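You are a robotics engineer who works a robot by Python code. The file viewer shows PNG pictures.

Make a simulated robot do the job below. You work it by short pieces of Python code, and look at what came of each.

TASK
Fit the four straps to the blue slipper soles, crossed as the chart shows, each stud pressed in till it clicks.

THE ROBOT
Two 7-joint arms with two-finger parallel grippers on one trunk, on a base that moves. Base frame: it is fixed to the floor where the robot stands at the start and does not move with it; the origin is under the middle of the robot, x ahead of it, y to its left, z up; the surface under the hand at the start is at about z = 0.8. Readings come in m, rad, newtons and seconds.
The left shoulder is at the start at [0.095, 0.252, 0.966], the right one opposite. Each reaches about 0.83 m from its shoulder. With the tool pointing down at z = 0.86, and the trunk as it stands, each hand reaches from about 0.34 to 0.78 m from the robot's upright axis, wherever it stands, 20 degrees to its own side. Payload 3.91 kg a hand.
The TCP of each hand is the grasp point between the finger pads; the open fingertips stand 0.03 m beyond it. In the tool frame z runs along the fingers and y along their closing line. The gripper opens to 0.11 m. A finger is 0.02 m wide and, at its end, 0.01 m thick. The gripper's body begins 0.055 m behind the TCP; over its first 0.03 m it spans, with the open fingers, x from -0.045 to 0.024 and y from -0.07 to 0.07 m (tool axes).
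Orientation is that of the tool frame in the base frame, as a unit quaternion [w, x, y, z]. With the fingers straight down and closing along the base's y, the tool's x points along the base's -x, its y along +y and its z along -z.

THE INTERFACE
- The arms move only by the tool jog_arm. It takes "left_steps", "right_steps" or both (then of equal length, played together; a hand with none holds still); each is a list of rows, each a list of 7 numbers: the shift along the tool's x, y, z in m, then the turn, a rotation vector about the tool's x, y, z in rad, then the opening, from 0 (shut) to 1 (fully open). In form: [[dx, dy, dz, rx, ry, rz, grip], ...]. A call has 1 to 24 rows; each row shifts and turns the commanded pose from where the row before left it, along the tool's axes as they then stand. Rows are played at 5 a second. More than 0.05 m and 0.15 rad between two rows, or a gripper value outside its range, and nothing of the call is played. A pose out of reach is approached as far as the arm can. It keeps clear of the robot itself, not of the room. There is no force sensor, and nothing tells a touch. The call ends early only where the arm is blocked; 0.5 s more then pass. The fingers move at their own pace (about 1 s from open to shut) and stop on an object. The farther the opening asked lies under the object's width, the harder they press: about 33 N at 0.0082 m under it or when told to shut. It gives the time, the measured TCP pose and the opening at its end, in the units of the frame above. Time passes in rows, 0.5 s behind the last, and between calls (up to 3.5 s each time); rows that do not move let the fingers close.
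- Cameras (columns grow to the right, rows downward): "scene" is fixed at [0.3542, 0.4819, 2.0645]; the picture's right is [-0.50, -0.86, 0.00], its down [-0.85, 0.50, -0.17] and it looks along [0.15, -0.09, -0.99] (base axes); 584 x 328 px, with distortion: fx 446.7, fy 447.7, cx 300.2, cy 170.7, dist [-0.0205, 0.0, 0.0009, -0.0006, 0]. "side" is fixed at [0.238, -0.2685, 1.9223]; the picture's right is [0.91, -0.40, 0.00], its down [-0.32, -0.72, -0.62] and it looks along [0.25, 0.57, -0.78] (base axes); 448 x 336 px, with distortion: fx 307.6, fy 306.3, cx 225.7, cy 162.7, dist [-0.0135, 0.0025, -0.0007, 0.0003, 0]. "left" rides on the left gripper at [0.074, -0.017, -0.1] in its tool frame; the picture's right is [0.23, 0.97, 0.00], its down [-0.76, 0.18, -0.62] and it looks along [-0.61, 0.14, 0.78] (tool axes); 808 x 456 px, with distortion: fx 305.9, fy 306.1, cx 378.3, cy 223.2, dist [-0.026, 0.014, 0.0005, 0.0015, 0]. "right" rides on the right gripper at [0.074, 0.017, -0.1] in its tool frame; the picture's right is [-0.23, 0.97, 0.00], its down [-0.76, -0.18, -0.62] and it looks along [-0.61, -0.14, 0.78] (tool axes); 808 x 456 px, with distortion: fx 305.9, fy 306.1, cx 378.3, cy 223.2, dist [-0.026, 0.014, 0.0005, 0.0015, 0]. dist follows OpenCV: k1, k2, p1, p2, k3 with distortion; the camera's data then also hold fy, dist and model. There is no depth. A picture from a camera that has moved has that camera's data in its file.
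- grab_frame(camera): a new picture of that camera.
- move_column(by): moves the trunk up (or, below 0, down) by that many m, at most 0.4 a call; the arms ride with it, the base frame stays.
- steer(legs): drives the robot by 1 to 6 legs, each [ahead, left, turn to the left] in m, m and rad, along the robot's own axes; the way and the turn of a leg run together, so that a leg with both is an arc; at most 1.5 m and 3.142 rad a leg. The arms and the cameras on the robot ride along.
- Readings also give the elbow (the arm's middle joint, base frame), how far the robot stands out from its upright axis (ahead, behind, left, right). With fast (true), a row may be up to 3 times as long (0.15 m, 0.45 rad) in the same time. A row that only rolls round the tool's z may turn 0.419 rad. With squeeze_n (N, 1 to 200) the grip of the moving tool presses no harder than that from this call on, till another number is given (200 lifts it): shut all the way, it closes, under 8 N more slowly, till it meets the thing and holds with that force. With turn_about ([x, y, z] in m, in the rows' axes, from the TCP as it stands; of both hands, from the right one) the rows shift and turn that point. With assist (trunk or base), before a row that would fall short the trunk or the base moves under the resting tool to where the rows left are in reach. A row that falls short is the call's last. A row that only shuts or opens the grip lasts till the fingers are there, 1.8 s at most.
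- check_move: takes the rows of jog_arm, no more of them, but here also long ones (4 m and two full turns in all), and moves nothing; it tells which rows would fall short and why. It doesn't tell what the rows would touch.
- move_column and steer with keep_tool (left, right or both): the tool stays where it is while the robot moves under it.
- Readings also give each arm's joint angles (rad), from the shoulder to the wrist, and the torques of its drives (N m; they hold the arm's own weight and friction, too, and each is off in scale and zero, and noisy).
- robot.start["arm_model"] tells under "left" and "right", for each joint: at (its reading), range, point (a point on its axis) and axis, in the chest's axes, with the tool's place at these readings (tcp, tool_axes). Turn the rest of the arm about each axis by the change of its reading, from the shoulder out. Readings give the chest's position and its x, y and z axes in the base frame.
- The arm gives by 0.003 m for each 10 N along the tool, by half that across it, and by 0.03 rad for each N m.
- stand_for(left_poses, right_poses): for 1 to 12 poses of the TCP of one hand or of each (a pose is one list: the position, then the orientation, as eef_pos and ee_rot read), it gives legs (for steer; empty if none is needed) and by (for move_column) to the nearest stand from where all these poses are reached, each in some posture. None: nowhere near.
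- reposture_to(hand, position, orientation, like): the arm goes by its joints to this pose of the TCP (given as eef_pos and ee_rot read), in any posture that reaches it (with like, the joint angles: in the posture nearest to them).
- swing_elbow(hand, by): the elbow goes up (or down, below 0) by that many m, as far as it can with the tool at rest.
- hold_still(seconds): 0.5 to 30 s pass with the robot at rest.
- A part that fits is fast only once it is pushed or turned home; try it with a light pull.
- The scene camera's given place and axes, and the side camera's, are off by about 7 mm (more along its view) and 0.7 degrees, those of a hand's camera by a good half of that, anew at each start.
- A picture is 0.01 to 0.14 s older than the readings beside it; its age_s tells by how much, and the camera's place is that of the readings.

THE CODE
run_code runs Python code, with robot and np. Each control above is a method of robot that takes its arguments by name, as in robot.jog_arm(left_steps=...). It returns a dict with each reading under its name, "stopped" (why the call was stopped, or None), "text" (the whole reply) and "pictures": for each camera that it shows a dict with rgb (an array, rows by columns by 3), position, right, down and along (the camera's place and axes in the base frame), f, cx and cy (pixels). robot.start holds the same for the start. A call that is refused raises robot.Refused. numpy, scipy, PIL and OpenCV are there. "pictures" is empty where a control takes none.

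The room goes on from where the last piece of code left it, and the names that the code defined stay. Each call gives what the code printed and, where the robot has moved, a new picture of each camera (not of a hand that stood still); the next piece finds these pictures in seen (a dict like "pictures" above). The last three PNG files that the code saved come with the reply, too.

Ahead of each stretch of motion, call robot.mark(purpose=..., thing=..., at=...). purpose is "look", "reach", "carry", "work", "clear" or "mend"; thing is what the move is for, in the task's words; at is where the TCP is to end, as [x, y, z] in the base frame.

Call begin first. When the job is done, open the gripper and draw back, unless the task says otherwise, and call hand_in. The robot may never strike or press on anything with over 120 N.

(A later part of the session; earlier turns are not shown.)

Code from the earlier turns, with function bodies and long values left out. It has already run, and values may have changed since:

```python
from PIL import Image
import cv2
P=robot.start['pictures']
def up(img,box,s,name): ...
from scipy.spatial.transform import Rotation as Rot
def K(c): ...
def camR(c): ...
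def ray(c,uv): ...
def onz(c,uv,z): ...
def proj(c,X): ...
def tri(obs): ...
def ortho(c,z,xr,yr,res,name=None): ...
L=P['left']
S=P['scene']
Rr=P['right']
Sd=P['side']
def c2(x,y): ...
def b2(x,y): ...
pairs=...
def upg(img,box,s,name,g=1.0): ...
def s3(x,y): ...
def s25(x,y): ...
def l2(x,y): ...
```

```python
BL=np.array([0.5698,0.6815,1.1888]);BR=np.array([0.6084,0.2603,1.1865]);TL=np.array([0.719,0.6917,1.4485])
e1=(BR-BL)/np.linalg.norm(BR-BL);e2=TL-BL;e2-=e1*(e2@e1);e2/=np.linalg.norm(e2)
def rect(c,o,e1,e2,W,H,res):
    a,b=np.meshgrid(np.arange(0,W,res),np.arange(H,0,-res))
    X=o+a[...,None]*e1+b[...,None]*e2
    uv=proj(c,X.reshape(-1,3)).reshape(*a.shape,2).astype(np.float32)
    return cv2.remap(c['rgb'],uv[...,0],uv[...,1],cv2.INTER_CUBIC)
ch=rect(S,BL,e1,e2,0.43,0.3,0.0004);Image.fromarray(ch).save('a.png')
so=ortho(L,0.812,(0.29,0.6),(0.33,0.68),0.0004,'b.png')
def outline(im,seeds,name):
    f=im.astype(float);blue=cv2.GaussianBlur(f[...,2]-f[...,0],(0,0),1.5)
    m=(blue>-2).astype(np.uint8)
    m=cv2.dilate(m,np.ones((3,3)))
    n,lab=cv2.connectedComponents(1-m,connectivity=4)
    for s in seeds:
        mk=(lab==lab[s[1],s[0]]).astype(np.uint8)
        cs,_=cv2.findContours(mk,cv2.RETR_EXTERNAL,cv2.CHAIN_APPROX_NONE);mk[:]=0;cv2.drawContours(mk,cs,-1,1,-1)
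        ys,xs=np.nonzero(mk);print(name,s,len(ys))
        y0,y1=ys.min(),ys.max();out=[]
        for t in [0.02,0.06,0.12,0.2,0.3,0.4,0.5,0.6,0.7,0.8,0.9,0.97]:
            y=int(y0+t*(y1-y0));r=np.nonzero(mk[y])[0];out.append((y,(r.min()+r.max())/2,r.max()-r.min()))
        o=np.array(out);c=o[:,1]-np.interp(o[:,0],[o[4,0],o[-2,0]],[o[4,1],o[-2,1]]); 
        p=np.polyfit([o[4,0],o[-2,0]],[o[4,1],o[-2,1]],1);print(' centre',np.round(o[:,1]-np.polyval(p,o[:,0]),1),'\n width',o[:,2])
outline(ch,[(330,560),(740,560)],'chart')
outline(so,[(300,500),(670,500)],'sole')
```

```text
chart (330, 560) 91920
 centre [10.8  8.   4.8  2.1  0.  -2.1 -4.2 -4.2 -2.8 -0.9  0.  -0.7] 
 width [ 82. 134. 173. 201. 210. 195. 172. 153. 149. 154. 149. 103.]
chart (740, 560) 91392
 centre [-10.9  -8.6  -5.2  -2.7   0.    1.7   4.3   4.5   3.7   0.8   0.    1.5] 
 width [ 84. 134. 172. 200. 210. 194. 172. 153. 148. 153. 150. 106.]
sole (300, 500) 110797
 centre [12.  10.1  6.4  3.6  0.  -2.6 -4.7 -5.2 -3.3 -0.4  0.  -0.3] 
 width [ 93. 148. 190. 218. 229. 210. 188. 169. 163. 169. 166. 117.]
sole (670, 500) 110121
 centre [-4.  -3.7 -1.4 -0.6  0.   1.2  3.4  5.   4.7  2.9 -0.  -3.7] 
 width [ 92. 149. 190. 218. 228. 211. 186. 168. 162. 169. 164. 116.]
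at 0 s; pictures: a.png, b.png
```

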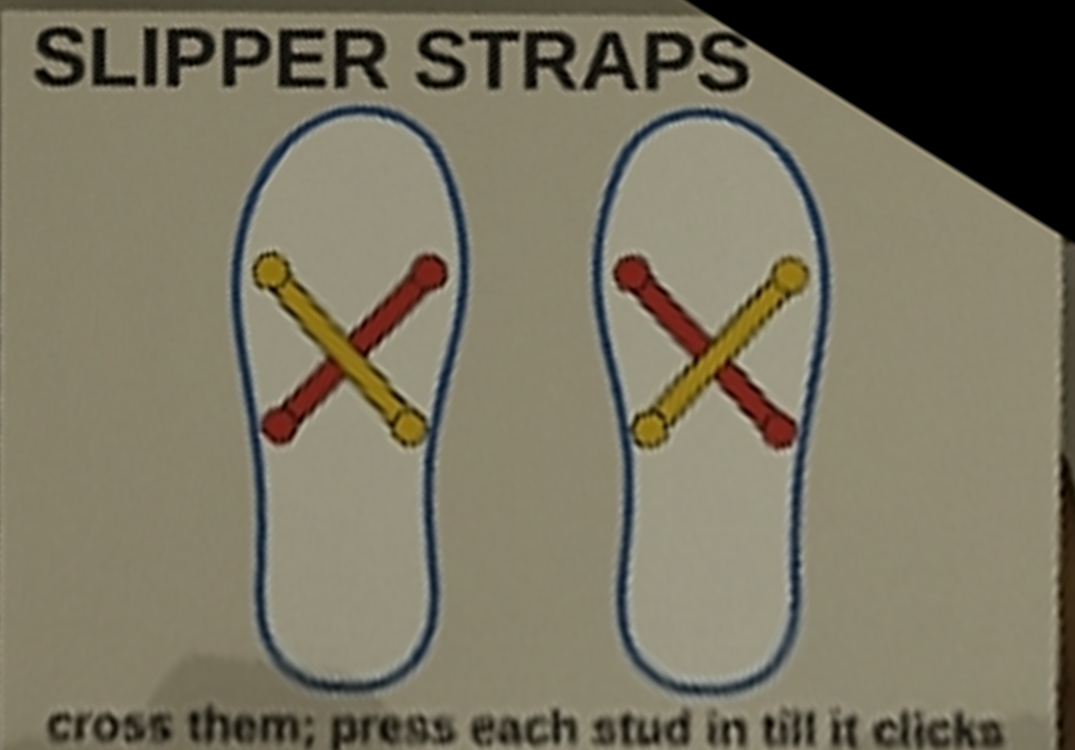

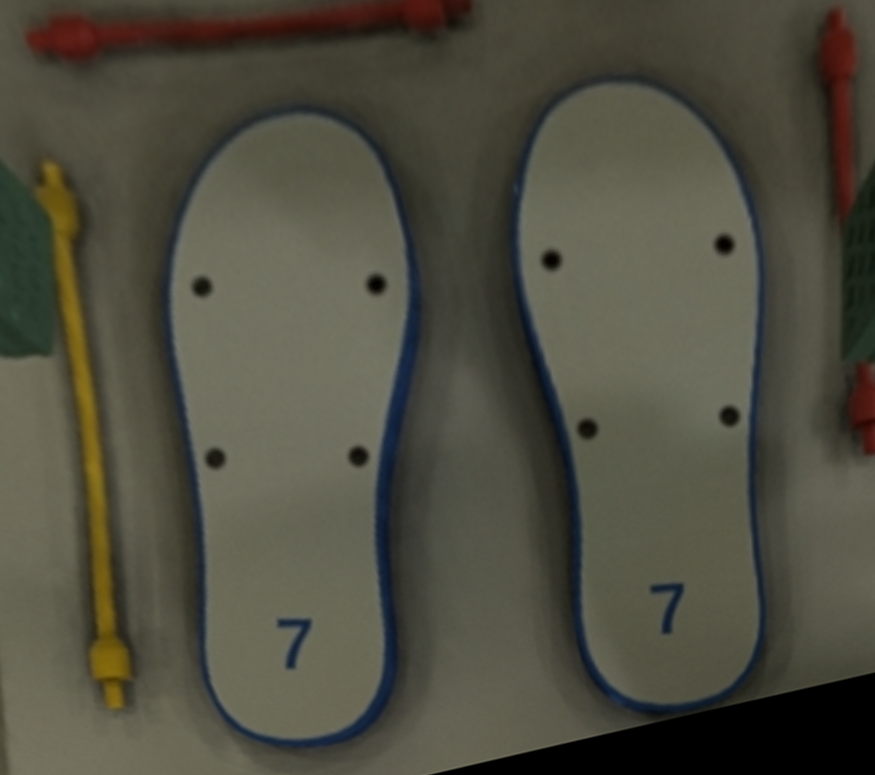

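```python
AM=robot.start['arm_model']
def rotv(ax,a):
    x,y,z=ax;c=np.cos(a);s=np.sin(a);C=1-c
    return np.array([[c+x*x*C,x*y*C-z*s,x*z*C+y*s],[y*x*C+z*s,c+y*y*C,y*z*C-x*s],[z*x*C-y*s,z*y*C+x*s,c+z*z*C]])
MD={}
for h in AM:
    m=AM[h];ax=np.array(m['axis']);ax/=np.linalg.norm(ax,axis=1)[:,None]
    T=np.array(m['tool_axes']).T;U,_,V=np.linalg.svd(T)
    MD[h]=dict(at=np.array(m['at']),rg=np.array(m['range']),pt=np.array(m['point']),ax=ax,tcp=np.array(m['tcp']),T=U@V)
def fk(h,q,ch):
    m=MD[h];Rc,pc=ch;R=Rc.copy();t=pc.copy();ps=[];axs=[]
    for i in range(7):
        ps.append(R@m['pt'][i]+t);axs.append(R@m['ax'][i])
        Ri=rotv(m['ax'][i],q[i]-m['at'][i]);t=t+R@(m['pt'][i]-Ri@m['pt'][i]);R=R@Ri
    return R@m['tcp']+t,R@m['T'],np.array(ps),np.array(axs)
def chest(r): 
    M=np.array(r['chest axes']).T;U,_,V=np.linalg.svd(M);return U@V,np.array(r['chest position'])
CH0=chest(robot.start)
for h in AM:
    p,R,ps,_=fk(h,np.array(robot.start[h+'_joint angles']),CH0);print(p,R,ps)
def ik(h,p,R,q0,ch,it=60,mid=0.0):
    m=MD[h];q=np.array(q0,float);lo=m['rg'][:,0]+.02;hi=m['rg'][:,1]-.02
    for k in range(it):
        pp,RR,ps,axs=fk(h,q,ch)
        e=np.r_[p-pp,0.2*Rot.from_matrix(R@RR.T).as_rotvec()]
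        if np.linalg.norm(e)<2e-4 and (mid==0 or k>it//2): break
        J=np.r_[np.cross(axs,pp-ps).T,0.2*axs.T];w=np.ones(7)
        for _ in range(3):
            Jw=J*w;Jp=Jw.T@np.linalg.inv(Jw@Jw.T+1e-4*np.eye(6));dq=Jp@e
            if mid and k<it//2:
                g=-mid*(np.exp(-(hi-q)/0.25)-np.exp(-(q-lo)/0.25))*w;dq+=g-Jp@(Jw@g)
            bad=((q+dq>hi)&(q>hi-1e-3))|((q+dq<lo)&(q<lo+1e-3))
            if not bad.any():break
            w[bad]=0
        s=np.abs(dq).max()
        if s>0.4:dq*=0.4/s
        q=np.clip(q+dq,lo,hi)
    pp,RR,ps,axs=fk(h,q,ch);e=np.r_[p-pp,0.2*Rot.from_matrix(R@RR.T).as_rotvec()]
    return q,np.linalg.norm(e),ps
def margin(h,q): m=MD[h];return np.min(np.r_[q-m['rg'][:,0],m['rg'][:,1]-q])
Z=np.array([0,0,1.])
def toolR(az,el,cam):
    # gripper body lies toward azimuth az (deg) from the tip, at elevation el; cam 'up' or 'down'
    a=np.radians(az);e=np.radians(el);d=np.array([np.cos(a),np.sin(a),0])
    z=-(d*np.cos(e)+Z*np.sin(e));x=d*np.sin(e)-Z*np.cos(e)
    if cam=='up':x=-x
    return np.array([x,np.cross(z,x),z]).T
def Q(R): x,y,z,w=Rot.from_matrix(R).as_quat();return [w,x,y,z]
print(toolR(180,90,'down'))
import time
rng=np.random.default_rng(0)
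def best(h,p,R,ch,n=6):
    out=[]
    for i in range(n):
        q0=MD[h]['at'] if i==0 else np.array([rng.uniform(0.3,2.6),rng.uniform(0,1.8),rng.uniform(-1.5,1.5),rng.uniform(.5,2),rng.uniform(-2.5,2.5),rng.uniform(-1.8,1.8),rng.uniform(-2.5,2.5)])
        q,e,ps=ik(h,p,R,q0,ch,40,0.3)
        if e<1e-3: out.append((margin(h,q),q,ps[3]))
    return sorted(out,key=lambda t:-t[0])
t=time.time()
for tip in [(0.43,0.39,0.82),(0.49,0.55,0.82)]:
  for h in ['left','right']:
    for az in range(0,360,30):
        s=''
        for cam in ['up','down']:
            R=toolR(az,48,cam);b=best(h,np.array(tip)-0.03*R[:,2],R,CH0,5)
            s+=f' | {cam} '+(f'{b[0][0]:.2f} {np.round(b[0][1],1)} {np.round(b[0][2],2)}' if b else '-')
        print(tip,h,az,s)
print(time.time()-t)
```

```text
[0.3619 0.474  1.073 ] [[-1.      0.0004 -0.0006]
 [ 0.0004  1.      0.0002]
 [ 0.0006  0.0002 -1.    ]] [[0.0954 0.1821 0.9663]
 [0.0954 0.2521 0.9663]
 [0.0841 0.3384 1.0152]
 [0.0847 0.5358 1.1425]
 [0.1744 0.5329 1.1925]
 [0.362  0.474  1.2631]
 [0.362  0.474  1.2081]]
[0.4988 0.0005 1.0504] [[-1.      0.001  -0.0002]
 [ 0.001   1.     -0.0008]
 [ 0.0002 -0.0008 -1.    ]] [[ 0.0954 -0.1819  0.9663]
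 [ 0.0954 -0.2519  0.9663]
 [ 0.1873 -0.262   1.0039]
 [ 0.4007 -0.2571  1.1017]
 [ 0.4503 -0.1822  1.1515]
 [ 0.4988  0.0006  1.2404]
 [ 0.4987  0.0006  1.1854]]
[[-1.  0.  0.]
 [ 0.  1. -0.]
 [-0.  0. -1.]]
(0.43, 0.39, 0.82) left 0  | up 0.17 [-0.3  2.3  0.6  1.5  2.3 -1.8  0.4] [0.3  0.48 1.09] | down 0.19 [-0.2  2.4  0.5  1.5 -0.8  1.8  0.4] [0.3  0.47 1.1 ]
(0.43, 0.39, 0.82) left 30  | up 0.23 [-0.1  2.3  0.3  1.5  2.6 -1.7  0.6] [0.28 0.49 1.11] | down 0.21 [ 2.7 -0.2  2.1  1.5  0.7  1.8 -0.5] [0.4  0.22 1.09]
(0.43, 0.39, 0.82) left 60  | up 0.36 [-0.1  1.9  0.6  1.6  2.5 -1.6  1.2] [0.2  0.56 1.04] | down 0.37 [-0.1  1.9  0.6  1.6  2.5 -1.6 -1.9] [0.2  0.56 1.04]
(0.43, 0.39, 0.82) left 90  | up 0.54 [ 0.7  1.5  0.   1.8 -0.9  1.5 -1.3] [0.13 0.58 0.96] | down 0.69 [ 0.6  1.8 -0.1  1.8 -0.6  1.3  1.6] [0.13 0.57 1.05]
(0.43, 0.39, 0.82) left 120  | up 0.42 [ 0.3  1.2  0.7  2.1  1.9 -1.5  2.5] [0.08 0.56 0.85] | down 0.42 [ 0.3  1.2  0.7  2.1 -1.3  1.4  2.5] [0.08 0.57 0.86]
(0.43, 0.39, 0.82) left 150  | up 0.14 [ 1.5  2.  -1.   2.4 -1.3  0.6 -0.1] [0.02 0.56 1.06] | down 0.14 [ 0.3  1.   0.8  2.4  1.5 -1.4 -0.1] [0.06 0.55 0.81]
(0.43, 0.39, 0.82) left 180  | up - | down -
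(0.43, 0.39, 0.82) left 210  | up - | down -
(0.43, 0.39, 0.82) left 240  | up 0.02 [ 0.1  2.2  0.5  2.5  1.2 -1.6 -0.7] [0.24 0.51 1.13] | down 0.02 [-0.   2.2  0.6  2.5  1.2 -1.6  2.4] [0.24 0.52 1.11]
(0.43, 0.39, 0.82) left 270  | up 0.20 [-0.1  2.4  0.7  2.2  1.6 -1.7 -0.4] [0.29 0.47 1.13] | down 0.20 [-0.1  2.4  0.7  2.2  1.6 -1.7  2.7] [0.29 0.47 1.13]
(0.43, 0.39, 0.82) left 300  | up 0.15 [-0.2  2.4  0.7  2.   1.9 -1.8 -0.1] [0.31 0.46 1.12] | down 0.17 [-0.2  2.4  0.7  2.  -1.3  1.8 -0.1] [0.31 0.46 1.11]
(0.43, 0.39, 0.82) left 330  | up 0.15 [-0.2  2.4  0.6  1.7  2.1 -1.8  0.1] [0.31 0.46 1.11] | down 0.02 [ 2.7  0.8 -2.2  1.7  2.  -2.  -3. ] [0.31 0.48 1.07]
(0.43, 0.39, 0.82) right 0  | up - | down -
(0.43, 0.39, 0.82) right 30  | up - | down -
(0.43, 0.39, 0.82) right 60  | up - | down -
(0.43, 0.39, 0.82) right 90  | up - | down -
(0.43, 0.39, 0.82) right 120  | up - | down -
(0.43, 0.39, 0.82) right 150  | up - | down -
(0.43, 0.39, 0.82) right 180  | up - | down -
(0.43, 0.39, 0.82) right 210  | up - | down -
(0.43, 0.39, 0.82) right 240  | up - | down -
(0.43, 0.39, 0.82) right 270  | up - | down -
(0.43, 0.39, 0.82) right 300  | up - | down -
(0.43, 0.39, 0.82) right 330  | up - | down -
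(0.49, 0.55, 0.82) left 0  | up 0.06 [2.4 0.2 1.8 0.7 0.7 2.  2.2] [0.42 0.33 1.  ] | down 0.07 [ 2.4  0.2  1.8  0.7  0.7  1.9 -1. ] [0.42 0.33 1.  ]
(0.49, 0.55, 0.82) left 30  | up - | down -
(0.49, 0.55, 0.82) left 60  | up - | down -
(0.49, 0.55, 0.82) left 90  | up 0.28 [-0.4  1.9  0.8  1.   2.5 -1.7  1.2] [0.21 0.56 1.01] | down 0.11 [ 2.   1.3 -1.1  1.  -1.   1.9  1.4] [0.21 0.56 0.95]
(0.49, 0.55, 0.82) left 120  | up 0.53 [ 0.8  1.6 -0.2  1.4  2.3 -1.4  1.8] [0.12 0.58 0.98] | down 0.59 [ 1.7  1.6 -1.   1.4  2.3 -1.4 -1.3] [0.12 0.59 0.97]
(0.49, 0.55, 0.82) left 150  | up 0.64 [ 1.1  1.9 -0.8  1.7 -0.7  0.7 -0.9] [0.07 0.57 1.06] | down 0.55 [ 0.4  1.1  0.7  1.7  1.6 -1.5 -0.6] [0.09 0.56 0.85]
(0.49, 0.55, 0.82) left 180  | up 0.26 [ 0.7  2.3 -0.7  2.   2.5 -0.1  2.7] [0.11 0.51 1.18] | down 0.48 [ 0.4  1.1  0.7  2.   1.2 -1.4  0.1] [0.08 0.55 0.82]
(0.49, 0.55, 0.82) left 210  | up 0.33 [ 1.6  1.8 -1.   2.2 -2.1  1.1  1.1] [0.07 0.58 1.  ] | down 0.33 [ 1.5  1.8 -0.8  2.2 -2.1  1.1 -2. ] [0.07 0.58 1.01]
(0.49, 0.55, 0.82) left 240  | up 0.39 [ 0.4  1.9  0.1  2.1  1.  -1.4 -1.3] [0.16 0.56 1.08] | down 0.39 [ 0.4  1.9  0.2  2.1  1.  -1.4  1.8] [0.16 0.57 1.06]
(0.49, 0.55, 0.82) left 270  | up 0.40 [ 0.   2.2  0.4  1.9  1.3 -1.6 -0.9] [0.23 0.52 1.11] | down 0.39 [ 0.   2.2  0.4  1.9  1.3 -1.5  2.3] [0.23 0.52 1.11]
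(0.49, 0.55, 0.82) left 300  | up 0.25 [-0.2  2.3  0.5  1.6  1.6 -1.7 -0.6] [0.29 0.49 1.1 ] | down 0.27 [-0.2  2.3  0.5  1.6 -1.5  1.7 -0.6] [0.29 0.49 1.1 ]
(0.49, 0.55, 0.82) left 330  | up 0.26 [ 2.1 -0.1  1.3  1.2 -2.1 -1.7 -1.7] [0.43 0.24 0.93] | down 0.24 [ 2.1 -0.1  1.3  1.2 -2.1 -1.8  1.5] [0.43 0.24 0.93]
(0.49, 0.55, 0.82) right 0  | up - | down -
(0.49, 0.55, 0.82) right 30  | up - | down -
(0.49, 0.55, 0.82) right 60  | up - | down -
(0.49, 0.55, 0.82) right 90  | up - | down -
(0.49, 0.55, 0.82) right 120  | up - | down -
(0.49, 0.55, 0.82) right 150  | up - | down -
(0.49, 0.55, 0.82) right 180  | up - | down -
(0.49, 0.55, 0.82) right 210  | up - | down -
(0.49, 0.55, 0.82) right 240  | up - | down -
(0.49, 0.55, 0.82) right 270  | up - | down -
(0.49, 0.55, 0.82) right 300  | up - | down -
(0.49, 0.55, 0.82) right 330  | up - | down -
12.107544660568237
at 0 s; pictures: none, as the robot has not moved
```

```python
def pose(r,h='left'):
    w,x,y,z=r[h+'_ee_rot'];return np.array(r[h+'_eef_pos'],float),Rot.from_quat([x,y,z,w]).as_matrix()
def zoom(c,box,s,name,pts=None,g=1.4,lines=None):
    x0,y0,x1,y1=[int(v) for v in box];x0=max(x0,0);y0=max(y0,0)
    a=(255*(c['rgb'][y0:y1,x0:x1]/255.)**(1/g)).astype(np.uint8)
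    a=cv2.resize(a,None,fx=s,fy=s,interpolation=cv2.INTER_CUBIC)
    f=lambda p:(int(round(((p[0]-x0+.5)*s-.5)*16)),int(round(((p[1]-y0+.5)*s-.5)*16)))
    if pts is not None:
        for p in pts: cv2.circle(a,f(p),32,(0,255,255),-1,cv2.LINE_AA,4)
    if lines is not None:
        for l in lines:
            for p,q in zip(l[:-1],l[1:]): cv2.line(a,f(p),f(q),(0,255,255),1,cv2.LINE_AA,4)
    if name: Image.fromarray(a).save(name)
    return a
p,R=pose(robot.start)
ln=[]
for s in(-1,1):
    b=np.array([[.01,.055*s,-.03],[.01,.055*s,.03],[-.01,.055*s,.03],[-.01,.055*s,-.03]]);ln.append(proj(L,p+b@R.T))
    b=np.array([[.01,.055*s,.03],[.01,.065*s,.03],[.01,.065*s,0.0]]);ln.append(proj(L,p+b@R.T))
zoom(L,(80,100,640,330),2.5,'a.png',lines=ln,g=1.7)
cands={'r1n':((.44,.333,.805),4,'up'),'r1f':((.58,.345,.805),184,'up'),'r2r':((.6,.512,.805),95,'up'),'r2l':((.588,.655,.805),275,'up'),'y1n':((.337,.64,.805),6,'up'),'y1f':((.52,.66,.805),186,'up')}
H={'Lfl':(.487,.6),'Lfr':(.488,.53),'Lrl':(.418,.595),'Lrr':(.419,.537),'Rfl':(.497,.459),'Rfr':(.503,.39),'Rrl':(.43,.445),'Rrr':(.434,.388)}
for dz in [0,0.1,0.2]:
    ch=(CH0[0],CH0[1]+[0,0,dz]);s=''
    for k,(tip,az,cam) in cands.items():
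        R=toolR(az,42,cam);b=best('left',np.array(tip)-.03*R[:,2],R,ch,5);s+=f' {k}:'+(f'{b[0][0]:.2f}' if b else '-')
    print(dz,s)
    for k in ['Lfl','Lrl','Rfr','Rrr']:
        s=''
        for az in range(0,360,30):
            R=toolR(az,48,'down');b=best('left',np.r_[H[k],.822]-.03*R[:,2],R,ch,4);s+=f' {az}:'+(f'{b[0][0]:.2f}' if b else ' -  ')
        print('  ',k,s)
```

```text
0  r1n:0.12 r1f:0.27 r2r:- r2l:0.46 y1n:0.24 y1f:0.76
   Lfl  0: -   30: -   60: -   90:0.05 120:0.49 150:0.67 180:0.63 210:0.45 240:0.48 270:0.46 300:0.30 330:0.23
   Lrl  0:0.19 30: -   60:0.02 90:0.16 120:0.45 150:0.70 180:0.47 210:0.27 240:0.26 270:0.44 300:0.36 330:0.32
   Rfr  0:0.18 30:0.08 60:0.31 90:0.67 120:0.64 150:0.34 180:0.14 210:0.11 240:0.28 270:0.15 300:0.08 330: -  
   Rrr  0:0.02 30:0.20 60:0.36 90:0.57 120:0.42 150:0.15 180: -   210: -   240:0.03 270:0.19 300:0.04 330: -  
0.1  r1n:0.16 r1f:0.34 r2r:- r2l:0.54 y1n:0.29 y1f:0.89
   Lfl  0: -   30: -   60: -   90:0.07 120:0.77 150:0.77 180:0.66 210:0.48 240:0.51 270:0.52 300:0.36 330:0.18
   Lrl  0:0.28 30:0.13 60:0.07 90:0.28 120:0.61 150:0.78 180:0.50 210:0.30 240:0.29 270:0.27 300:0.38 330:0.31
   Rfr  0:0.15 30:0.23 60:0.37 90:0.45 120:0.67 150:0.37 180:0.17 210:0.15 240:0.31 270:0.19 300:0.06 330: -  
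   Rrr  0:0.12 30:0.37 60:0.27 90:0.63 120:0.46 150:0.18 180: -   210: -   240:0.07 270:0.15 300:0.16 330:0.21
0.2  r1n:0.28 r1f:0.50 r2r:- r2l:0.51 y1n:0.35 y1f:0.73
   Lfl  0: -   30: -   60: -   90: -   120:0.75 150:0.41 180:0.79 210:0.61 240:0.64 270:0.32 300:0.33 330:0.49
   Lrl  0:0.46 30:0.05 60:0.11 90:0.22 120:0.71 150:0.57 180:0.63 210:0.44 240:0.43 270:0.38 300:0.30 330:0.29
   Rfr  0:0.22 30:0.25 60:0.45 90:0.73 120:0.79 150:0.50 180:0.32 210:0.29 240:0.31 270:0.20 300:0.08 330: -  
   Rrr  0:0.26 30:0.30 60:0.46 90:0.54 120:0.59 150:0.33 180:0.14 210:0.10 240:0.23 270:0.20 300:0.05 330:0.23
at 0 s; pictures: a.png
```

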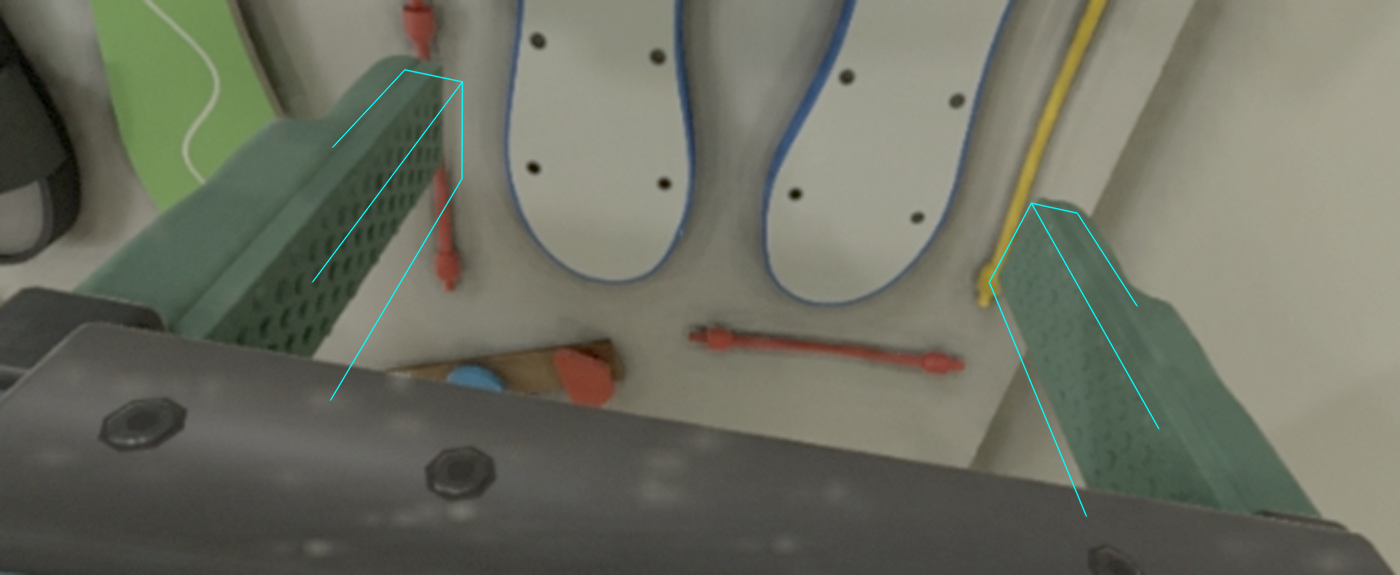

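```python
def chb(x,y,th,dz=0):
    Rz=rotv(Z,th);return Rz@CH0[0],Rz@CH0[1]+[x,y,dz]
tests=[('left','r1f',(.58,.345,.805),184,42,'up'),('left','r2l',(.588,.655,.805),275,42,'up'),('left','y1f',(.52,.66,.805),186,42,'up')]
for k,azs in [('Lfl',[165]),('Lfr',[180,230]),('Lrl',[180,220]),('Lrr',[170]),('Rfl',[150,190]),('Rrr',[150,190]),('Rrl',[150,190]),('Rfr',[200])]:
    for az in azs: tests.append(('left',f'{k}{az}',(*H[k],.822),az,48,'down'))
tests+=[('right','y2l',(.687,.05,.805),275,42,'up'),('right','Rfr270',(*H['Rfr'],.822),270,48,'down'),('right','Rfr230',(*H['Rfr'],.822),230,48,'down'),('right','Rrl240',(*H['Rrl'],.822),240,48,'down')]
for st in [(0,0,0),(-0.05,0,0),(0,0,.3),(0,0,.45),(0,0.05,.35),(-0.03,0.08,.25)]:
    ch=chb(*st);s=''
    for h,k,tip,az,el,cam in tests:
        R=toolR(az,el,cam);b=best(h,np.array(tip)-.03*R[:,2],R,ch,5);s+=f' {k}:'+(f'{b[0][0]:.2f}' if b else '-')
    print(st,s)
R=toolR(185,48,'down');print(robot.stand_for(left_poses=[list(np.r_[H['Rrr'],.822]-.03*R[:,2])+Q(R)]))
```

```text
(0, 0, 0)  r1f:0.27 r2l:0.49 y1f:0.28 Lfl165:0.70 Lfr180:0.41 Lfr230:0.30 Lrl180:0.47 Lrl220:0.24 Lrr170:0.37 Rfl150:0.50 Rfl190:0.21 Rrr150:0.15 Rrr190:- Rrl150:0.29 Rrl190:- Rfr200:0.10 y2l:0.50 Rfr270:- Rfr230:- Rrl240:-
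(-0.05, 0, 0)  r1f:0.45 r2l:0.44 y1f:0.93 Lfl165:0.84 Lfr180:0.55 Lfr230:0.47 Lrl180:0.57 Lrl220:0.37 Lrr170:0.47 Rfl150:0.64 Rfl190:0.36 Rrr150:0.28 Rrr190:0.04 Rrl150:0.41 Rrl190:0.13 Rfr200:0.27 y2l:- Rfr270:- Rfr230:- Rrl240:-
(0, 0, 0.3)  r1f:- r2l:0.45 y1f:0.95 Lfl165:0.94 Lfr180:0.59 Lfr230:0.41 Lrl180:0.58 Lrl220:0.41 Lrr170:0.49 Rfl150:0.53 Rfl190:0.41 Rrr150:0.33 Rrr190:0.11 Rrl150:0.45 Rrl190:0.18 Rfr200:0.35 y2l:0.88 Rfr270:0.30 Rfr230:0.21 Rrl240:0.05
(0, 0, 0.45)  r1f:0.71 r2l:- y1f:0.83 Lfl165:0.66 Lfr180:0.73 Lfr230:0.38 Lrl180:0.53 Lrl220:0.54 Lrr170:0.58 Rfl150:0.71 Rfl190:0.55 Rrr150:0.46 Rrr190:0.25 Rrl150:0.52 Rrl190:0.31 Rfr200:0.51 y2l:0.94 Rfr270:0.54 Rfr230:0.43 Rrl240:0.26
(0, 0.05, 0.35)  r1f:0.34 r2l:0.36 y1f:0.74 Lfl165:0.81 Lfr180:0.52 Lfr230:0.18 Lrl180:0.46 Lrl220:0.34 Lrr170:0.39 Rfl150:0.62 Rfl190:0.40 Rrr150:0.28 Rrr190:0.12 Rrl150:0.37 Rrl190:0.15 Rfr200:0.27 y2l:0.90 Rfr270:0.42 Rfr230:0.44 Rrl240:0.27
(-0.03, 0.08, 0.25)  r1f:0.43 r2l:0.43 y1f:0.79 Lfl165:0.59 Lfr180:0.47 Lfr230:0.20 Lrl180:0.40 Lrl220:0.30 Lrr170:0.33 Rfl150:0.43 Rfl190:0.30 Rrr150:0.25 Rrr190:0.12 Rrl150:0.33 Rrl190:0.13 Rfr200:0.25 y2l:0.73 Rfr270:0.50 Rfr230:0.40 Rrl240:0.26
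{'stopped': None, 'text': 'legs: []\nby: 0.1', 'legs': [], 'by': 0.1, 'pictures': {}}
at 0 s; pictures: scene, side
```

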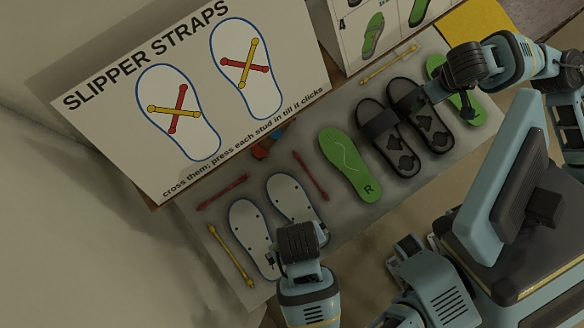

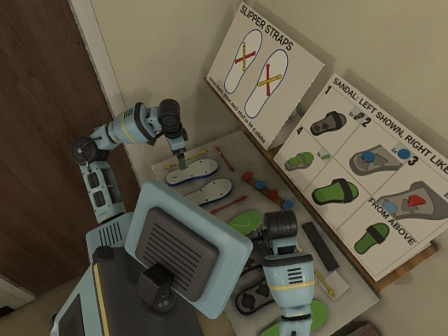

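```python
im=ortho(S,0.15,(-0.4,0.8),(-0.6,0.9),0.0015);Image.fromarray((255*(im/255.)**.55).astype(np.uint8)).save('a.png')
zoom(Rr,(0,0,420,420),2.5,'b.png',g=1.7)
zoom(S,(330,170,500,328),6,'c.png',g=1.8)
R=toolR(275,42,'up');print(robot.stand_for(left_poses=[list(np.r_[.687,.05,.805]-.03*R[:,2])+Q(R)]))
def ps_(tip,az,el,cam):
    R=toolR(az,el,cam);return list(np.array(tip)-.03*R[:,2])+Q(R)
print(robot.stand_for(left_poses=[ps_(*t[2:]) for t in tests if t[0]=='left'][:12],right_poses=[ps_(*t[2:]) for t in tests if t[0]=='right']))
```

```text
{'stopped': None, 'text': 'legs: [[0.075, -0.15, 0.0], [0.0, 0.0, -0.262]]\nby: 0.0', 'legs': [[0.075, -0.15, 0.0], [0.0, 0.0, -0.262]], 'by': 0.0, 'pictures': {}}
{'stopped': None, 'text': 'legs: [[0.075, 0.075, 0.0], [0.0, 0.0, 0.262]]\nby: 0.1', 'legs': [[0.075, 0.075, 0.0], [0.0, 0.0, 0.262]], 'by': 0.1, 'pictures': {}}
at 0 s; pictures: scene, side, a.png, b.png, c.png
```

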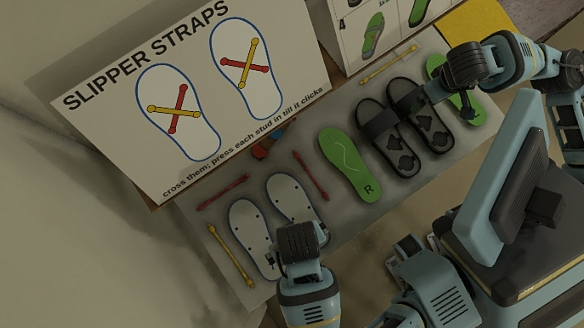

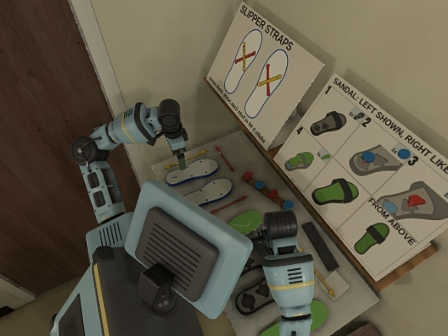

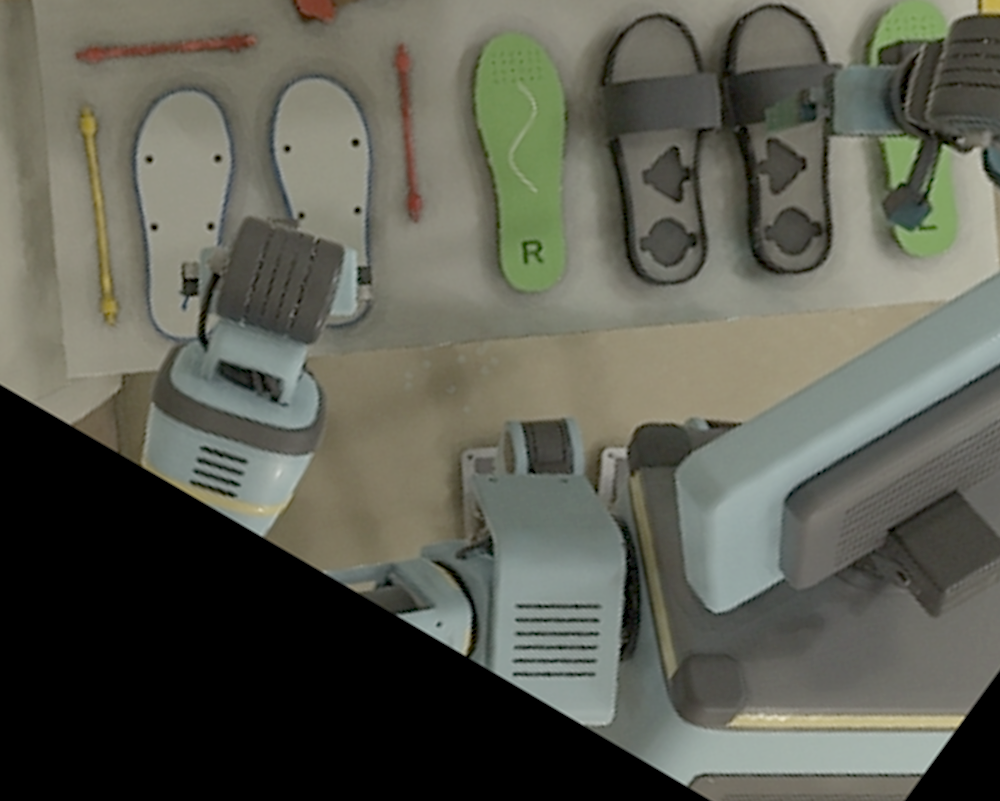

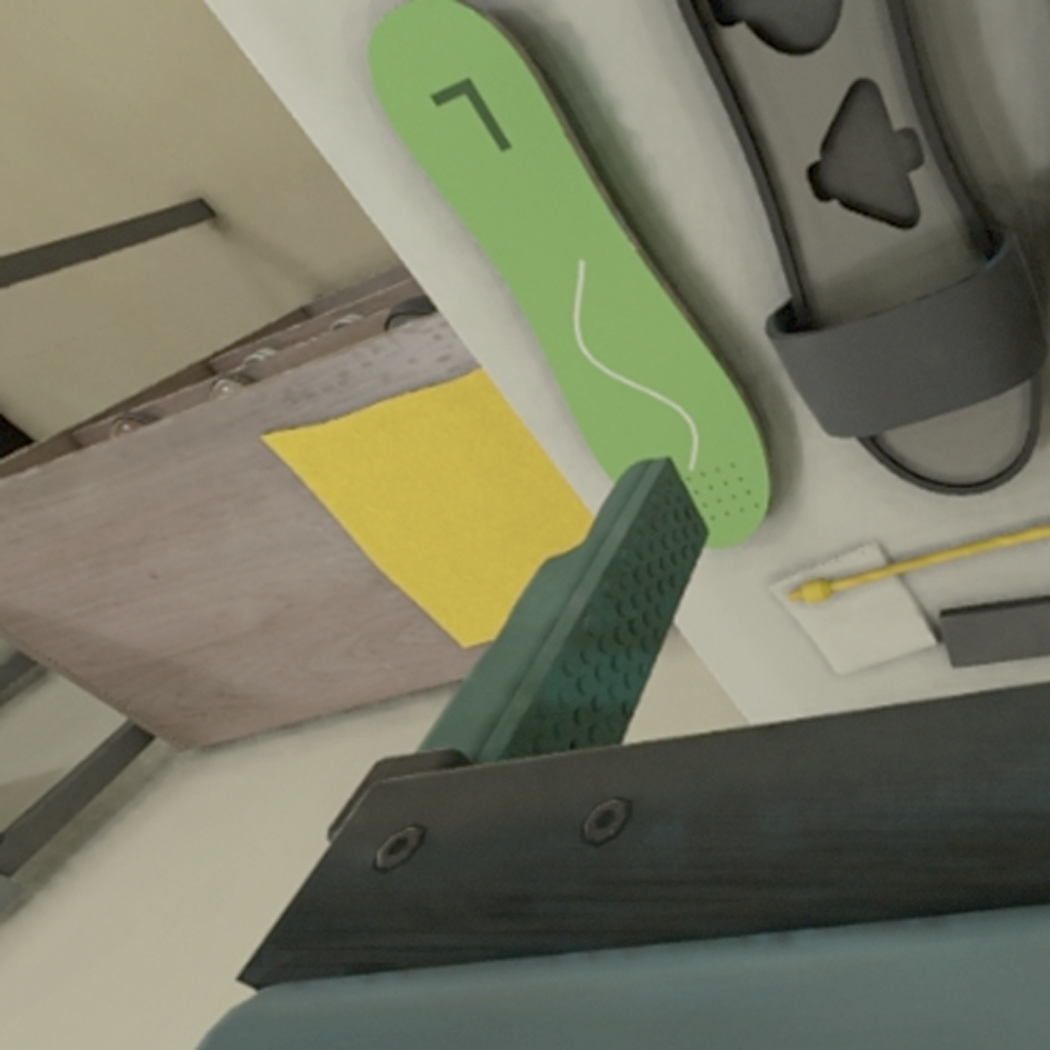

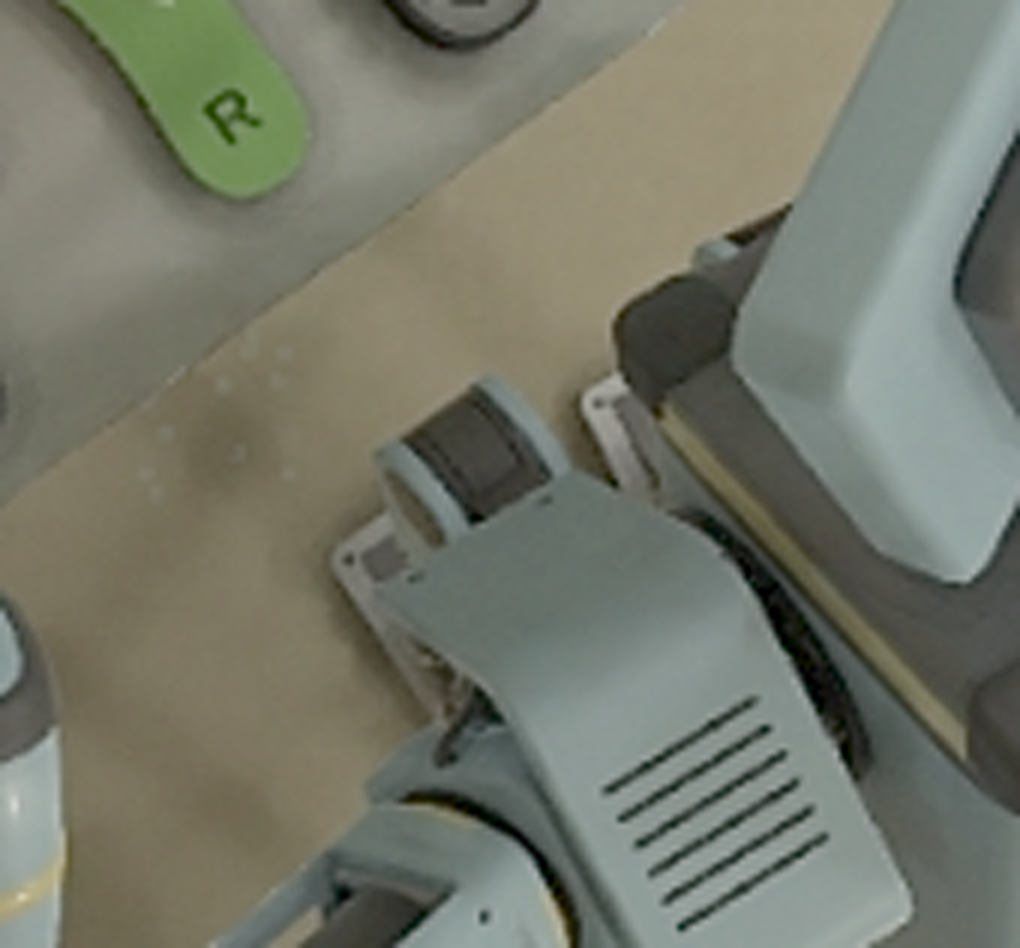

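```python
LOG=[dict(r=robot.start,pics=robot.start['pictures'],tag='start')]
ST=robot.start
def keep(r,tag):
    global ST
    ST=r;LOG.append(dict(r=r,pics=r.get('pictures',{}),tag=tag));return r
robot.mark(purpose='reach',thing='red strap in front of the left sole',at=[0.59,0.63,0.825])
r=keep(robot.steer(legs=[[0,0,0.42]],keep_tool='both'),'turn')
print(r['text'])
```

```text
time_s: 4.0
left_eef_pos: [0.364, 0.4736, 1.0733]
left_ee_rot: [0.0, 0.003, 1.0, -0.001]
left_opening: 0.1099
left_joint angles: [0.176, 2.566, 0.742, 1.429, 2.407, -1.665, 0.086]
left_joint torques: [14.63, 4.94, 5.21, -5.41, 0.05, -0.02, -0.08]
left_elbow: [0.0611, 0.4802, 1.2161]
right_eef_pos: [0.4983, -0.0017, 1.0508]
right_ee_rot: [0.003, 0.0, 1.0, -0.001]
right_opening: 0.1097
right_joint angles: [2.691, 0.709, -1.319, 1.758, -1.08, 2.019, -1.517]
right_joint torques: [11.05, -2.67, 4.99, -2.43, -0.07, -0.09, -0.09]
right_elbow: [0.4869, -0.2696, 1.0959]
trunk travel left (down, up): [-0.225, 0.29]
robot x, y, heading: [0.0039, 0.0016, 0.414]
stands out: [0.574, 0.323, 0.497, 0.52]
chest position: [0.0734, 0.0325, 0.9784]
chest axes: [[0.7251, 0.32, -0.6098], [-0.4037, 0.9149, 0.0001], [0.5579, 0.2462, 0.7925]]
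at 4 s; pictures: scene, side
```

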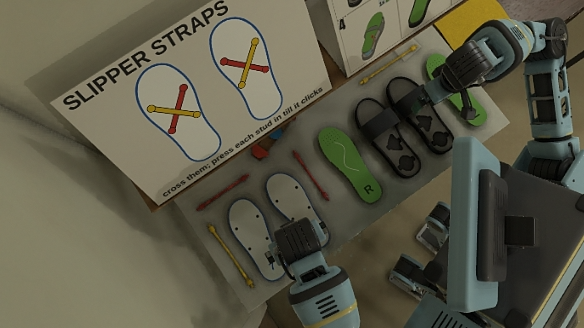

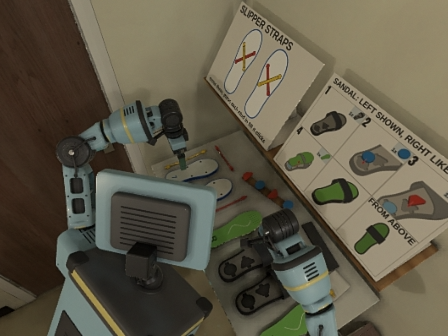

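```python
from scipy.spatial.transform import Slerp
def tipof(p,R): return p+0.03*R[:,2]
def cur(h='left'):
    p,R=pose(ST,h);return tipof(p,R),R
def path(wps,h='left',ds=0.03,da=0.13,start=None):
    # wps: (tip,R,grip[,ds]); smooth rounded path through them
    t0,R0=cur(h) if start is None else start
    g0=GR[h];out=[]
    for w in wps:
        t1,R1,g1=np.array(w[0],float),w[1],w[2];d=w[3] if len(w)>3 else ds
        rv=Rot.from_matrix(R0.T@R1).as_rotvec()
        n=int(max(1,np.ceil(np.linalg.norm(t1-t0)/d-1e-6),np.ceil(np.linalg.norm(rv)/da-1e-6)))
        for i in range(1,n+1):
            s=i/n;out.append((t0+s*(t1-t0),R0@Rot.from_rotvec(rv*s).as_matrix(),g0+s*(g1-g0)))
        t0,R0,g0=t1,R1,g1
    return out
def smooth(pl,h='left',n=1,fix=0):
    full=[(*cur(h),GR[h])]+list(pl)
    for _ in range(n):
        new=list(full)
        for i in range(1,len(full)-1-fix):
            a,b,c=full[i-1:i+2]
            rv=.25*(Rot.from_matrix(b[1].T@a[1]).as_rotvec()+Rot.from_matrix(b[1].T@c[1]).as_rotvec())
            new[i]=(.25*a[0]+.5*b[0]+.25*c[0],b[1]@Rot.from_rotvec(rv).as_matrix(),b[2])
        full=new
    return full[1:]
def rows(pl,h='left',start=None):
    t,R=cur(h) if start is None else start;p=t-.03*R[:,2];out=[]
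    for t1,R1,g in pl:
        p1=t1-.03*R1[:,2]
        out.append([float(v) for v in np.r_[R.T@(p1-p),Rot.from_matrix(R.T@R1).as_rotvec(),np.clip(g,0,1)]]);p,R=p1,R1
    return out
GR={'left':1.0,'right':1.0}
def wall_y(x): return 0.735+0.092*x
def ledge_x(y): return 0.566+0.092*(0.697-y)
def sim(pl,h='left',q=None,verbose=True):
    q=np.array(ST[h+'_joint angles']) if q is None else q;ch=chest(ST);res=[]
    for t,R,g in pl:
        p=t-.03*R[:,2];q,e,ps=ik(h,p,R,q,ch,12,0.05)
        w=ps[5];el=ps[3];cam=p+R@[.074,-.017 if h=='left' else .017,-.1]
        body=np.array([p+R@[a,b,c] for a in(-.045,.024) for b in(-.07,.07) for c in(-.055,-.085)])
        fore=[w+s*(el-w) for s in np.linspace(0,1,6)]
        cl=min(np.hypot(max(ledge_x(f[1])-f[0],0),max(1.16-f[2],0)) for f in fore)-.065
        cw=min(min(wall_y(f[0])-f[1] for f in fore)-.06,wall_y(cam[0])-cam[1]-.025,(wall_y(body[:,0])-body[:,1]).min())
        res.append((e,margin(h,q),cl,cw,body[:,2].min(),cam[2]))
    res=np.array(res)
    if verbose: print('n',len(pl),'err %.4f margin %.2f ledge %.3f wall %.3f bodyz %.3f camz %.3f'%(res[:,0].max(),*res[:,1:].min(0)),'q',np.round(q,2),'elbow',np.round(el,2))
    return q
def chk(pl,h='left'):
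    rw=rows(pl,h)
    if len(rw)>24:
        k=int(np.ceil(len(rw)/24));rw=rows(pl[::-1][::k][::-1],h)
    print(robot.check_move(**{h+'_steps':rw})['text'])
def go(pl,tag,h='left',**kw):
    rw=rows(pl,h)
    for i in range(0,len(rw),24):
        r=keep(robot.jog_arm(**{h+'_steps':rw[i:i+24]},**kw),tag);GR[h]=rw[i:i+24][-1][6];LOG[-1]['hand']=h
        if r['stopped']: print('STOPPED',r['stopped']);break
    t,R=cur(h);LOG[-1]['target']=pl[-1]
    print(len(LOG)-1,tag,'tip',t,'err mm',np.round(1000*(t-pl[-1][0]),1),'rot',np.round(Rot.from_matrix(R@pl[-1][1].T).as_rotvec(),3),'open',r[h+'_opening'],'q',r[h+'_joint angles'],'elbow',r[h+'_elbow'])
    return r
Rp=toolR(275,43,'up')
tp=np.array([.590,.652,.807])
t0,R0=cur()
sl=Slerp([0,1],Rot.from_matrix([R0,Rp]))
w1=(np.array([.46,.53,.925]),sl(0.4).as_matrix(),0.75)
w2=(np.array([.555,.60,.875]),sl(0.85).as_matrix(),0.5)
w3=(tp+[0,-.015,.04],Rp,0.4)
pl=smooth(path([w1,w2,w3]),n=2);sim(pl);chk(pl)
for i,x in enumerate(pl):print(i,x[0])
```

```text
n 14 err 0.1720 margin 0.02 ledge 0.057 wall 0.151 bodyz 0.872 camz 0.990 q [-0.96  2.55  1.79  1.01  0.69 -1.86 -1.29] elbow [0.19 0.54 0.96]
left hand would fall short: row 5, 6, 7, 8, 9, 10, 11, 12, 13 (row 5: joint 2, 6 at its end (1 is at the shoulder); short by 0.027 m and 0.105 rad; the last pose is in reach with the trunk moved by -0.05 m; with assist the robot looks for a place from which the rows are in reach)
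0 [0.38   0.483  1.0236]
1 [0.396  0.4924 1.0039]
2 [0.412  0.5018 0.9842]
3 [0.428  0.5112 0.9644]
4 [0.444  0.5207 0.9454]
5 [0.4599 0.5308 0.9293]
6 [0.4758 0.5418 0.9174]
7 [0.4917 0.5533 0.9083]
8 [0.5075 0.565  0.9   ]
9 [0.5233 0.5767 0.8917]
10 [0.5393 0.5888 0.883 ]
11 [0.5556 0.6026 0.8729]
12 [0.5726 0.6189 0.8606]
13 [0.59  0.637 0.847]
at 4 s; pictures: scene, side
```

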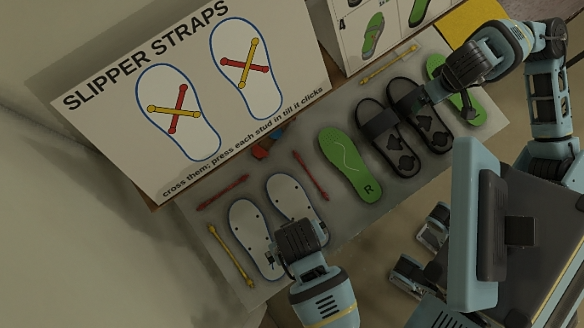

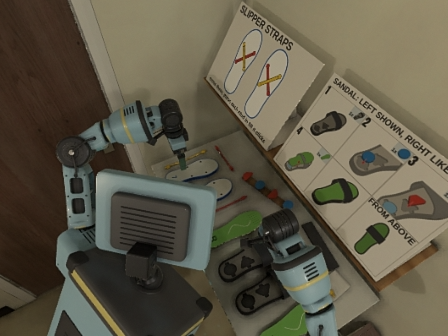

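```python
def bestF(h,p,R,ch,wr=None,n=4):
    out=[]
    for i in range(n):
        for w in ([1,-1] if wr is None else [wr]):
            q0=np.array([rng.uniform(1.8,2.6),rng.uniform(0.2,1.1),rng.uniform(-1.5,-.8),rng.uniform(.8,1.8),rng.uniform(-1.5,-.5) if w>0 else rng.uniform(1.5,2.4),w*1.2,rng.uniform(-2.5,2.5)])
            q,e,ps=ik(h,p,R,q0,ch,40,0.3)
            if e<1e-3 and q[1]<1.6 and q[2]<0 and q[5]*w>0 and ps[3][2]>.89: out.append((margin(h,q),q,ps[3]))
    return sorted(out,key=lambda t:-t[0])
seq=[('r2l',(.59,.652,.807),275,43,'up'),('Lrl160',(*H['Lrl'],.822),160,47,'down'),('Bpick',(.52,.56,.82),160,45,'up'),('Lfr280',(*H['Lfr'],.822),280,47,'down'),('Lfr240',(*H['Lfr'],.822),240,47,'down'),
('r1f',(.58,.345,.807),184,43,'up'),('Rrr200',(*H['Rrr'],.822),200,47,'down'),('Rrr150',(*H['Rrr'],.822),150,47,'down'),('Rfl90',(*H['Rfl'],.822),90,47,'down'),('Rfl318',(*H['Rfl'],.822),318,47,'down'),('y1f',(.52,.66,.807),186,43,'up'),('Lrr200',(*H['Lrr'],.822),200,47,'down'),('Lfl165',(*H['Lfl'],.822),165,47,'down'),('vert',(.5,.5,.85),180,90,'down')]
for st in [(0.004,0,.414),(0.05,0,.414)]:
    print(st)
    for k,tip,az,el,cam in seq:
        R=toolR(az,el,cam);s=''
        for w in(1,-1):
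            b=bestF('left',np.array(tip)-.03*R[:,2],R,chb(*st),w,3);s+=' | '+(f'{b[0][0]:.2f} {np.round(b[0][1],1)} {np.round(b[0][2],2)}' if b else '-')
        print(k,s)
```

```text
(0.004, 0, 0.414)
r2l  | - | -
Lrl160  | 0.33 [ 1.9  1.3 -1.2  1.7 -1.3  1.   2.7] [-0.03  0.6   0.94] | 0.84 [ 2.   1.3 -1.2  1.7  1.8 -1.  -0.5] [-0.03  0.6   0.95]
Bpick  | 0.97 [ 1.9  1.  -1.1  1.5 -1.5  1.  -0.4] [0.07 0.59 0.92] | -
Lfr280  | 0.25 [ 2.5  0.4 -2.   1.4 -1.8  1.8 -0.9] [0.23 0.48 1.05] | 0.24 [ 2.5  0.4 -2.   1.4  1.3 -1.8  2.2] [0.23 0.49 1.05]
Lfr240  | 0.46 [ 2.5  0.7 -1.8  1.8 -2.2  1.5 -1.4] [0.15 0.56 1.02] | 0.42 [ 2.4  0.7 -1.7  1.8  0.9 -1.6  1.7] [0.15 0.56 1.01]
r1f  | 0.56 [ 2.2  0.6 -1.5  1.8 -2.3  1.1  1. ] [0.19 0.54 0.95] | -
Rrr200  | 0.19 [ 2.2  0.9 -1.5  2.3 -2.3  1.5 -1.8] [0.11 0.58 0.96] | 0.19 [ 2.2  0.9 -1.5  2.3  0.9 -1.5  1.4] [0.11 0.58 0.96]
Rrr150  | - | 0.41 [ 1.8  1.1 -1.   2.1  1.5 -1.1  0. ] [0.04 0.6  0.91]
Rfl90  | 0.34 [ 2.3  0.6 -1.7  0.8 -0.7  1.7  1.4] [0.2  0.53 0.99] | 0.24 [ 2.2  0.6 -1.3  0.8  2.2 -1.8 -1.6] [0.2  0.53 0.95]
Rfl318  | 0.02 [ 2.5 -0.  -2.2  0.7 -1.3  2.  -0.7] [0.3  0.37 1.02] | 0.02 [ 2.5 -0.  -2.2  0.7  1.8 -2.   2.5] [0.3  0.37 1.02]
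y1f  | 1.05 [ 1.9  1.  -1.1  1.4 -1.8  0.9  0. ] [0.06 0.59 0.92] | -
Lrr200  | 0.37 [ 1.9  1.2 -1.2  2.1 -2.2  1.2 -2.2] [-0.    0.6   0.94] | 0.37 [ 1.9  1.2 -1.2  2.1  1.  -1.2  0.9] [-0.    0.6   0.94]
Lfl165  | - | 0.90 [ 1.9  1.  -1.   1.5  1.6 -1.1 -0.3] [0.04 0.59 0.91]
vert  | 0.04 [ 2.5  0.6 -1.7  1.2 -1.4  1.7 -3. ] [0.19 0.52 1.03] | 0.33 [ 2.5  0.6 -1.7  1.2  1.7 -1.7  0.2] [0.19 0.52 1.03]
(0.05, 0, 0.414)
r2l  | 0.44 [ 2.3  0.3 -1.9  0.8 -2.1  1.6  1.8] [0.3  0.48 0.99] | 0.43 [ 2.3  0.3 -1.9  0.8  1.  -1.6 -1.4] [0.3  0.48 0.99]
Lrl160  | 0.36 [ 1.9  1.4 -1.1  1.8 -1.3  1.   2.6] [-0.03  0.6   0.95] | 0.72 [ 1.5  1.4 -0.7  1.8  1.8 -1.1 -0.5] [-0.02  0.6   0.93]
Bpick  | 0.88 [ 1.9  1.1 -1.1  1.6 -1.5  1.  -0.3] [0.07 0.6  0.92] | -
Lfr280  | 0.23 [ 2.6  0.5 -2.1  1.6 -1.8  1.8 -0.8] [0.25 0.51 1.07] | 0.21 [ 2.6  0.5 -2.   1.6  1.3 -1.8  2.3] [0.25 0.51 1.06]
Lfr240  | 0.40 [ 2.5  0.8 -1.8  2.  -2.2  1.6 -1.4] [0.16 0.58 1.01] | 0.34 [ 2.4  0.9 -1.7  2.   0.9 -1.7  1.7] [0.16 0.58 0.99]
r1f  | 0.48 [ 2.1  0.7 -1.4  2.  -2.4  1.2  1. ] [0.21 0.55 0.92] | 0.48 [ 2.1  0.7 -1.5  2.   0.8 -1.2 -2.1] [0.21 0.56 0.94]
Rrr200  | 0.04 [ 2.2  1.  -1.5  2.5 -2.3  1.5 -1.7] [0.12 0.59 0.97] | 0.03 [ 2.1  1.  -1.4  2.5  0.9 -1.6  1.4] [0.12 0.59 0.95]
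Rrr150  | - | 0.26 [ 1.9  1.2 -1.2  2.2  1.5 -1.   0.1] [0.03 0.6  0.94]
Rfl90  | 0.44 [ 2.4  0.8 -1.8  1.1 -0.7  1.6  1.5] [0.19 0.56 0.99] | 0.30 [ 2.1  0.7 -1.3  1.1  2.2 -1.7 -1.5] [0.19 0.56 0.94]
Rfl318  | 0.08 [ 2.6  0.1 -2.2  1.1 -1.3  1.9 -0.4] [0.32 0.42 1.06] | 0.09 [ 2.6  0.1 -2.3  1.1  1.9 -1.9  2.7] [0.32 0.42 1.07]
y1f  | 0.94 [ 1.9  1.2 -1.2  1.6 -1.8  0.9  0.1] [0.06 0.6  0.93] | -
Lrr200  | 0.24 [ 2.2  1.4 -1.5  2.3 -2.1  1.1 -2.2] [-0.01  0.6   0.97] | 0.24 [ 2.   1.4 -1.3  2.3  1.  -1.2  0.9] [-0.01  0.6   0.96]
Lfl165  | 0.20 [ 2.1  1.2 -1.3  1.6 -1.4  1.   2.8] [0.04 0.6  0.95] | 0.87 [ 1.8  1.2 -1.   1.6  1.7 -1.  -0.3] [0.04 0.6  0.93]
vert  | 0.14 [ 2.4  0.7 -1.6  1.4 -1.4  1.7 -2.9] [0.2  0.55 1.02] | 0.34 [ 2.5  0.7 -1.7  1.4  1.8 -1.7  0.3] [0.2  0.55 1.03]
at 4 s; pictures: none, as the robot has not moved
```

```python
def swing(Ra,Rb,dirn=None):
    # returns f(s): the tool axis goes on the shortest arc, the roll about it goes the chosen way (sign about tool z)
    za,zb=Ra[:,2],Rb[:,2];ax=np.cross(za,zb);n=np.linalg.norm(ax);ang=np.arctan2(n,za@zb);ax=ax/n if n>1e-9 else Z
    M=(rotv(ax,ang)@Ra).T@Rb;roll=np.arctan2(M[1,0],M[0,0])
    if dirn is not None and roll*dirn<0: roll+=dirn*2*np.pi
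    return (lambda s,u=None:rotv(ax,ang*s)@Ra@rotv(Z,roll*(s if u is None else u))),roll
r1n=onz(L,c2(110,438),0.807);r1f=onz(L,c2(156,825),0.807);print(r1n,r1f)
Rp=toolR(184.5,43,'up');t0,R0=cur()
f,roll=swing(R0,Rp,+1);print(roll)
tp=np.array([.580,.344,.808])
W=[(np.array([.44,.44,.96]),f(.3,.33),.8),(np.array([.50,.385,.90]),f(.66,.68),.55),(tp+[-.02,0,.045],Rp,.36)]
pl=smooth(path(W,da=.14),n=2);sim(pl);chk(pl)
for i,x in enumerate(pl):print(i,x[0])
```

```text
[0.44   0.3313 0.807 ] [0.5818 0.3436 0.807 ]
3.057919617388684
n 24 err 0.0000 margin 0.02 ledge 0.139 wall 0.146 bodyz 0.878 camz 0.996 q [-0.55  2.54  1.23  1.91  1.03 -0.93 -1.9 ] elbow [0.17 0.53 1.06]
every row is in reach
0 [0.3735 0.4693 1.0329]
1 [0.383  0.4652 1.0225]
2 [0.3925 0.461  1.0121]
3 [0.402  0.4568 1.0017]
4 [0.4115 0.4526 0.9912]
5 [0.421  0.4484 0.9808]
6 [0.4304 0.444  0.9706]
7 [0.4392 0.439  0.9611]
8 [0.4474 0.433  0.9527]
9 [0.455  0.4263 0.945 ]
10 [0.4625 0.4194 0.9375]
11 [0.47   0.4125 0.93  ]
12 [0.4775 0.4056 0.9225]
13 [0.485  0.3987 0.915 ]
14 [0.4925 0.392  0.9076]
15 [0.5    0.3857 0.9006]
16 [0.5075 0.38   0.8942]
17 [0.515  0.3748 0.8883]
18 [0.5225 0.3696 0.8824]
19 [0.53   0.3645 0.8765]
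20 [0.5375 0.3594 0.8706]
21 [0.545  0.3542 0.8648]
22 [0.5525 0.3491 0.8589]
23 [0.56  0.344 0.853]
at 4 s; pictures: scene, side
```

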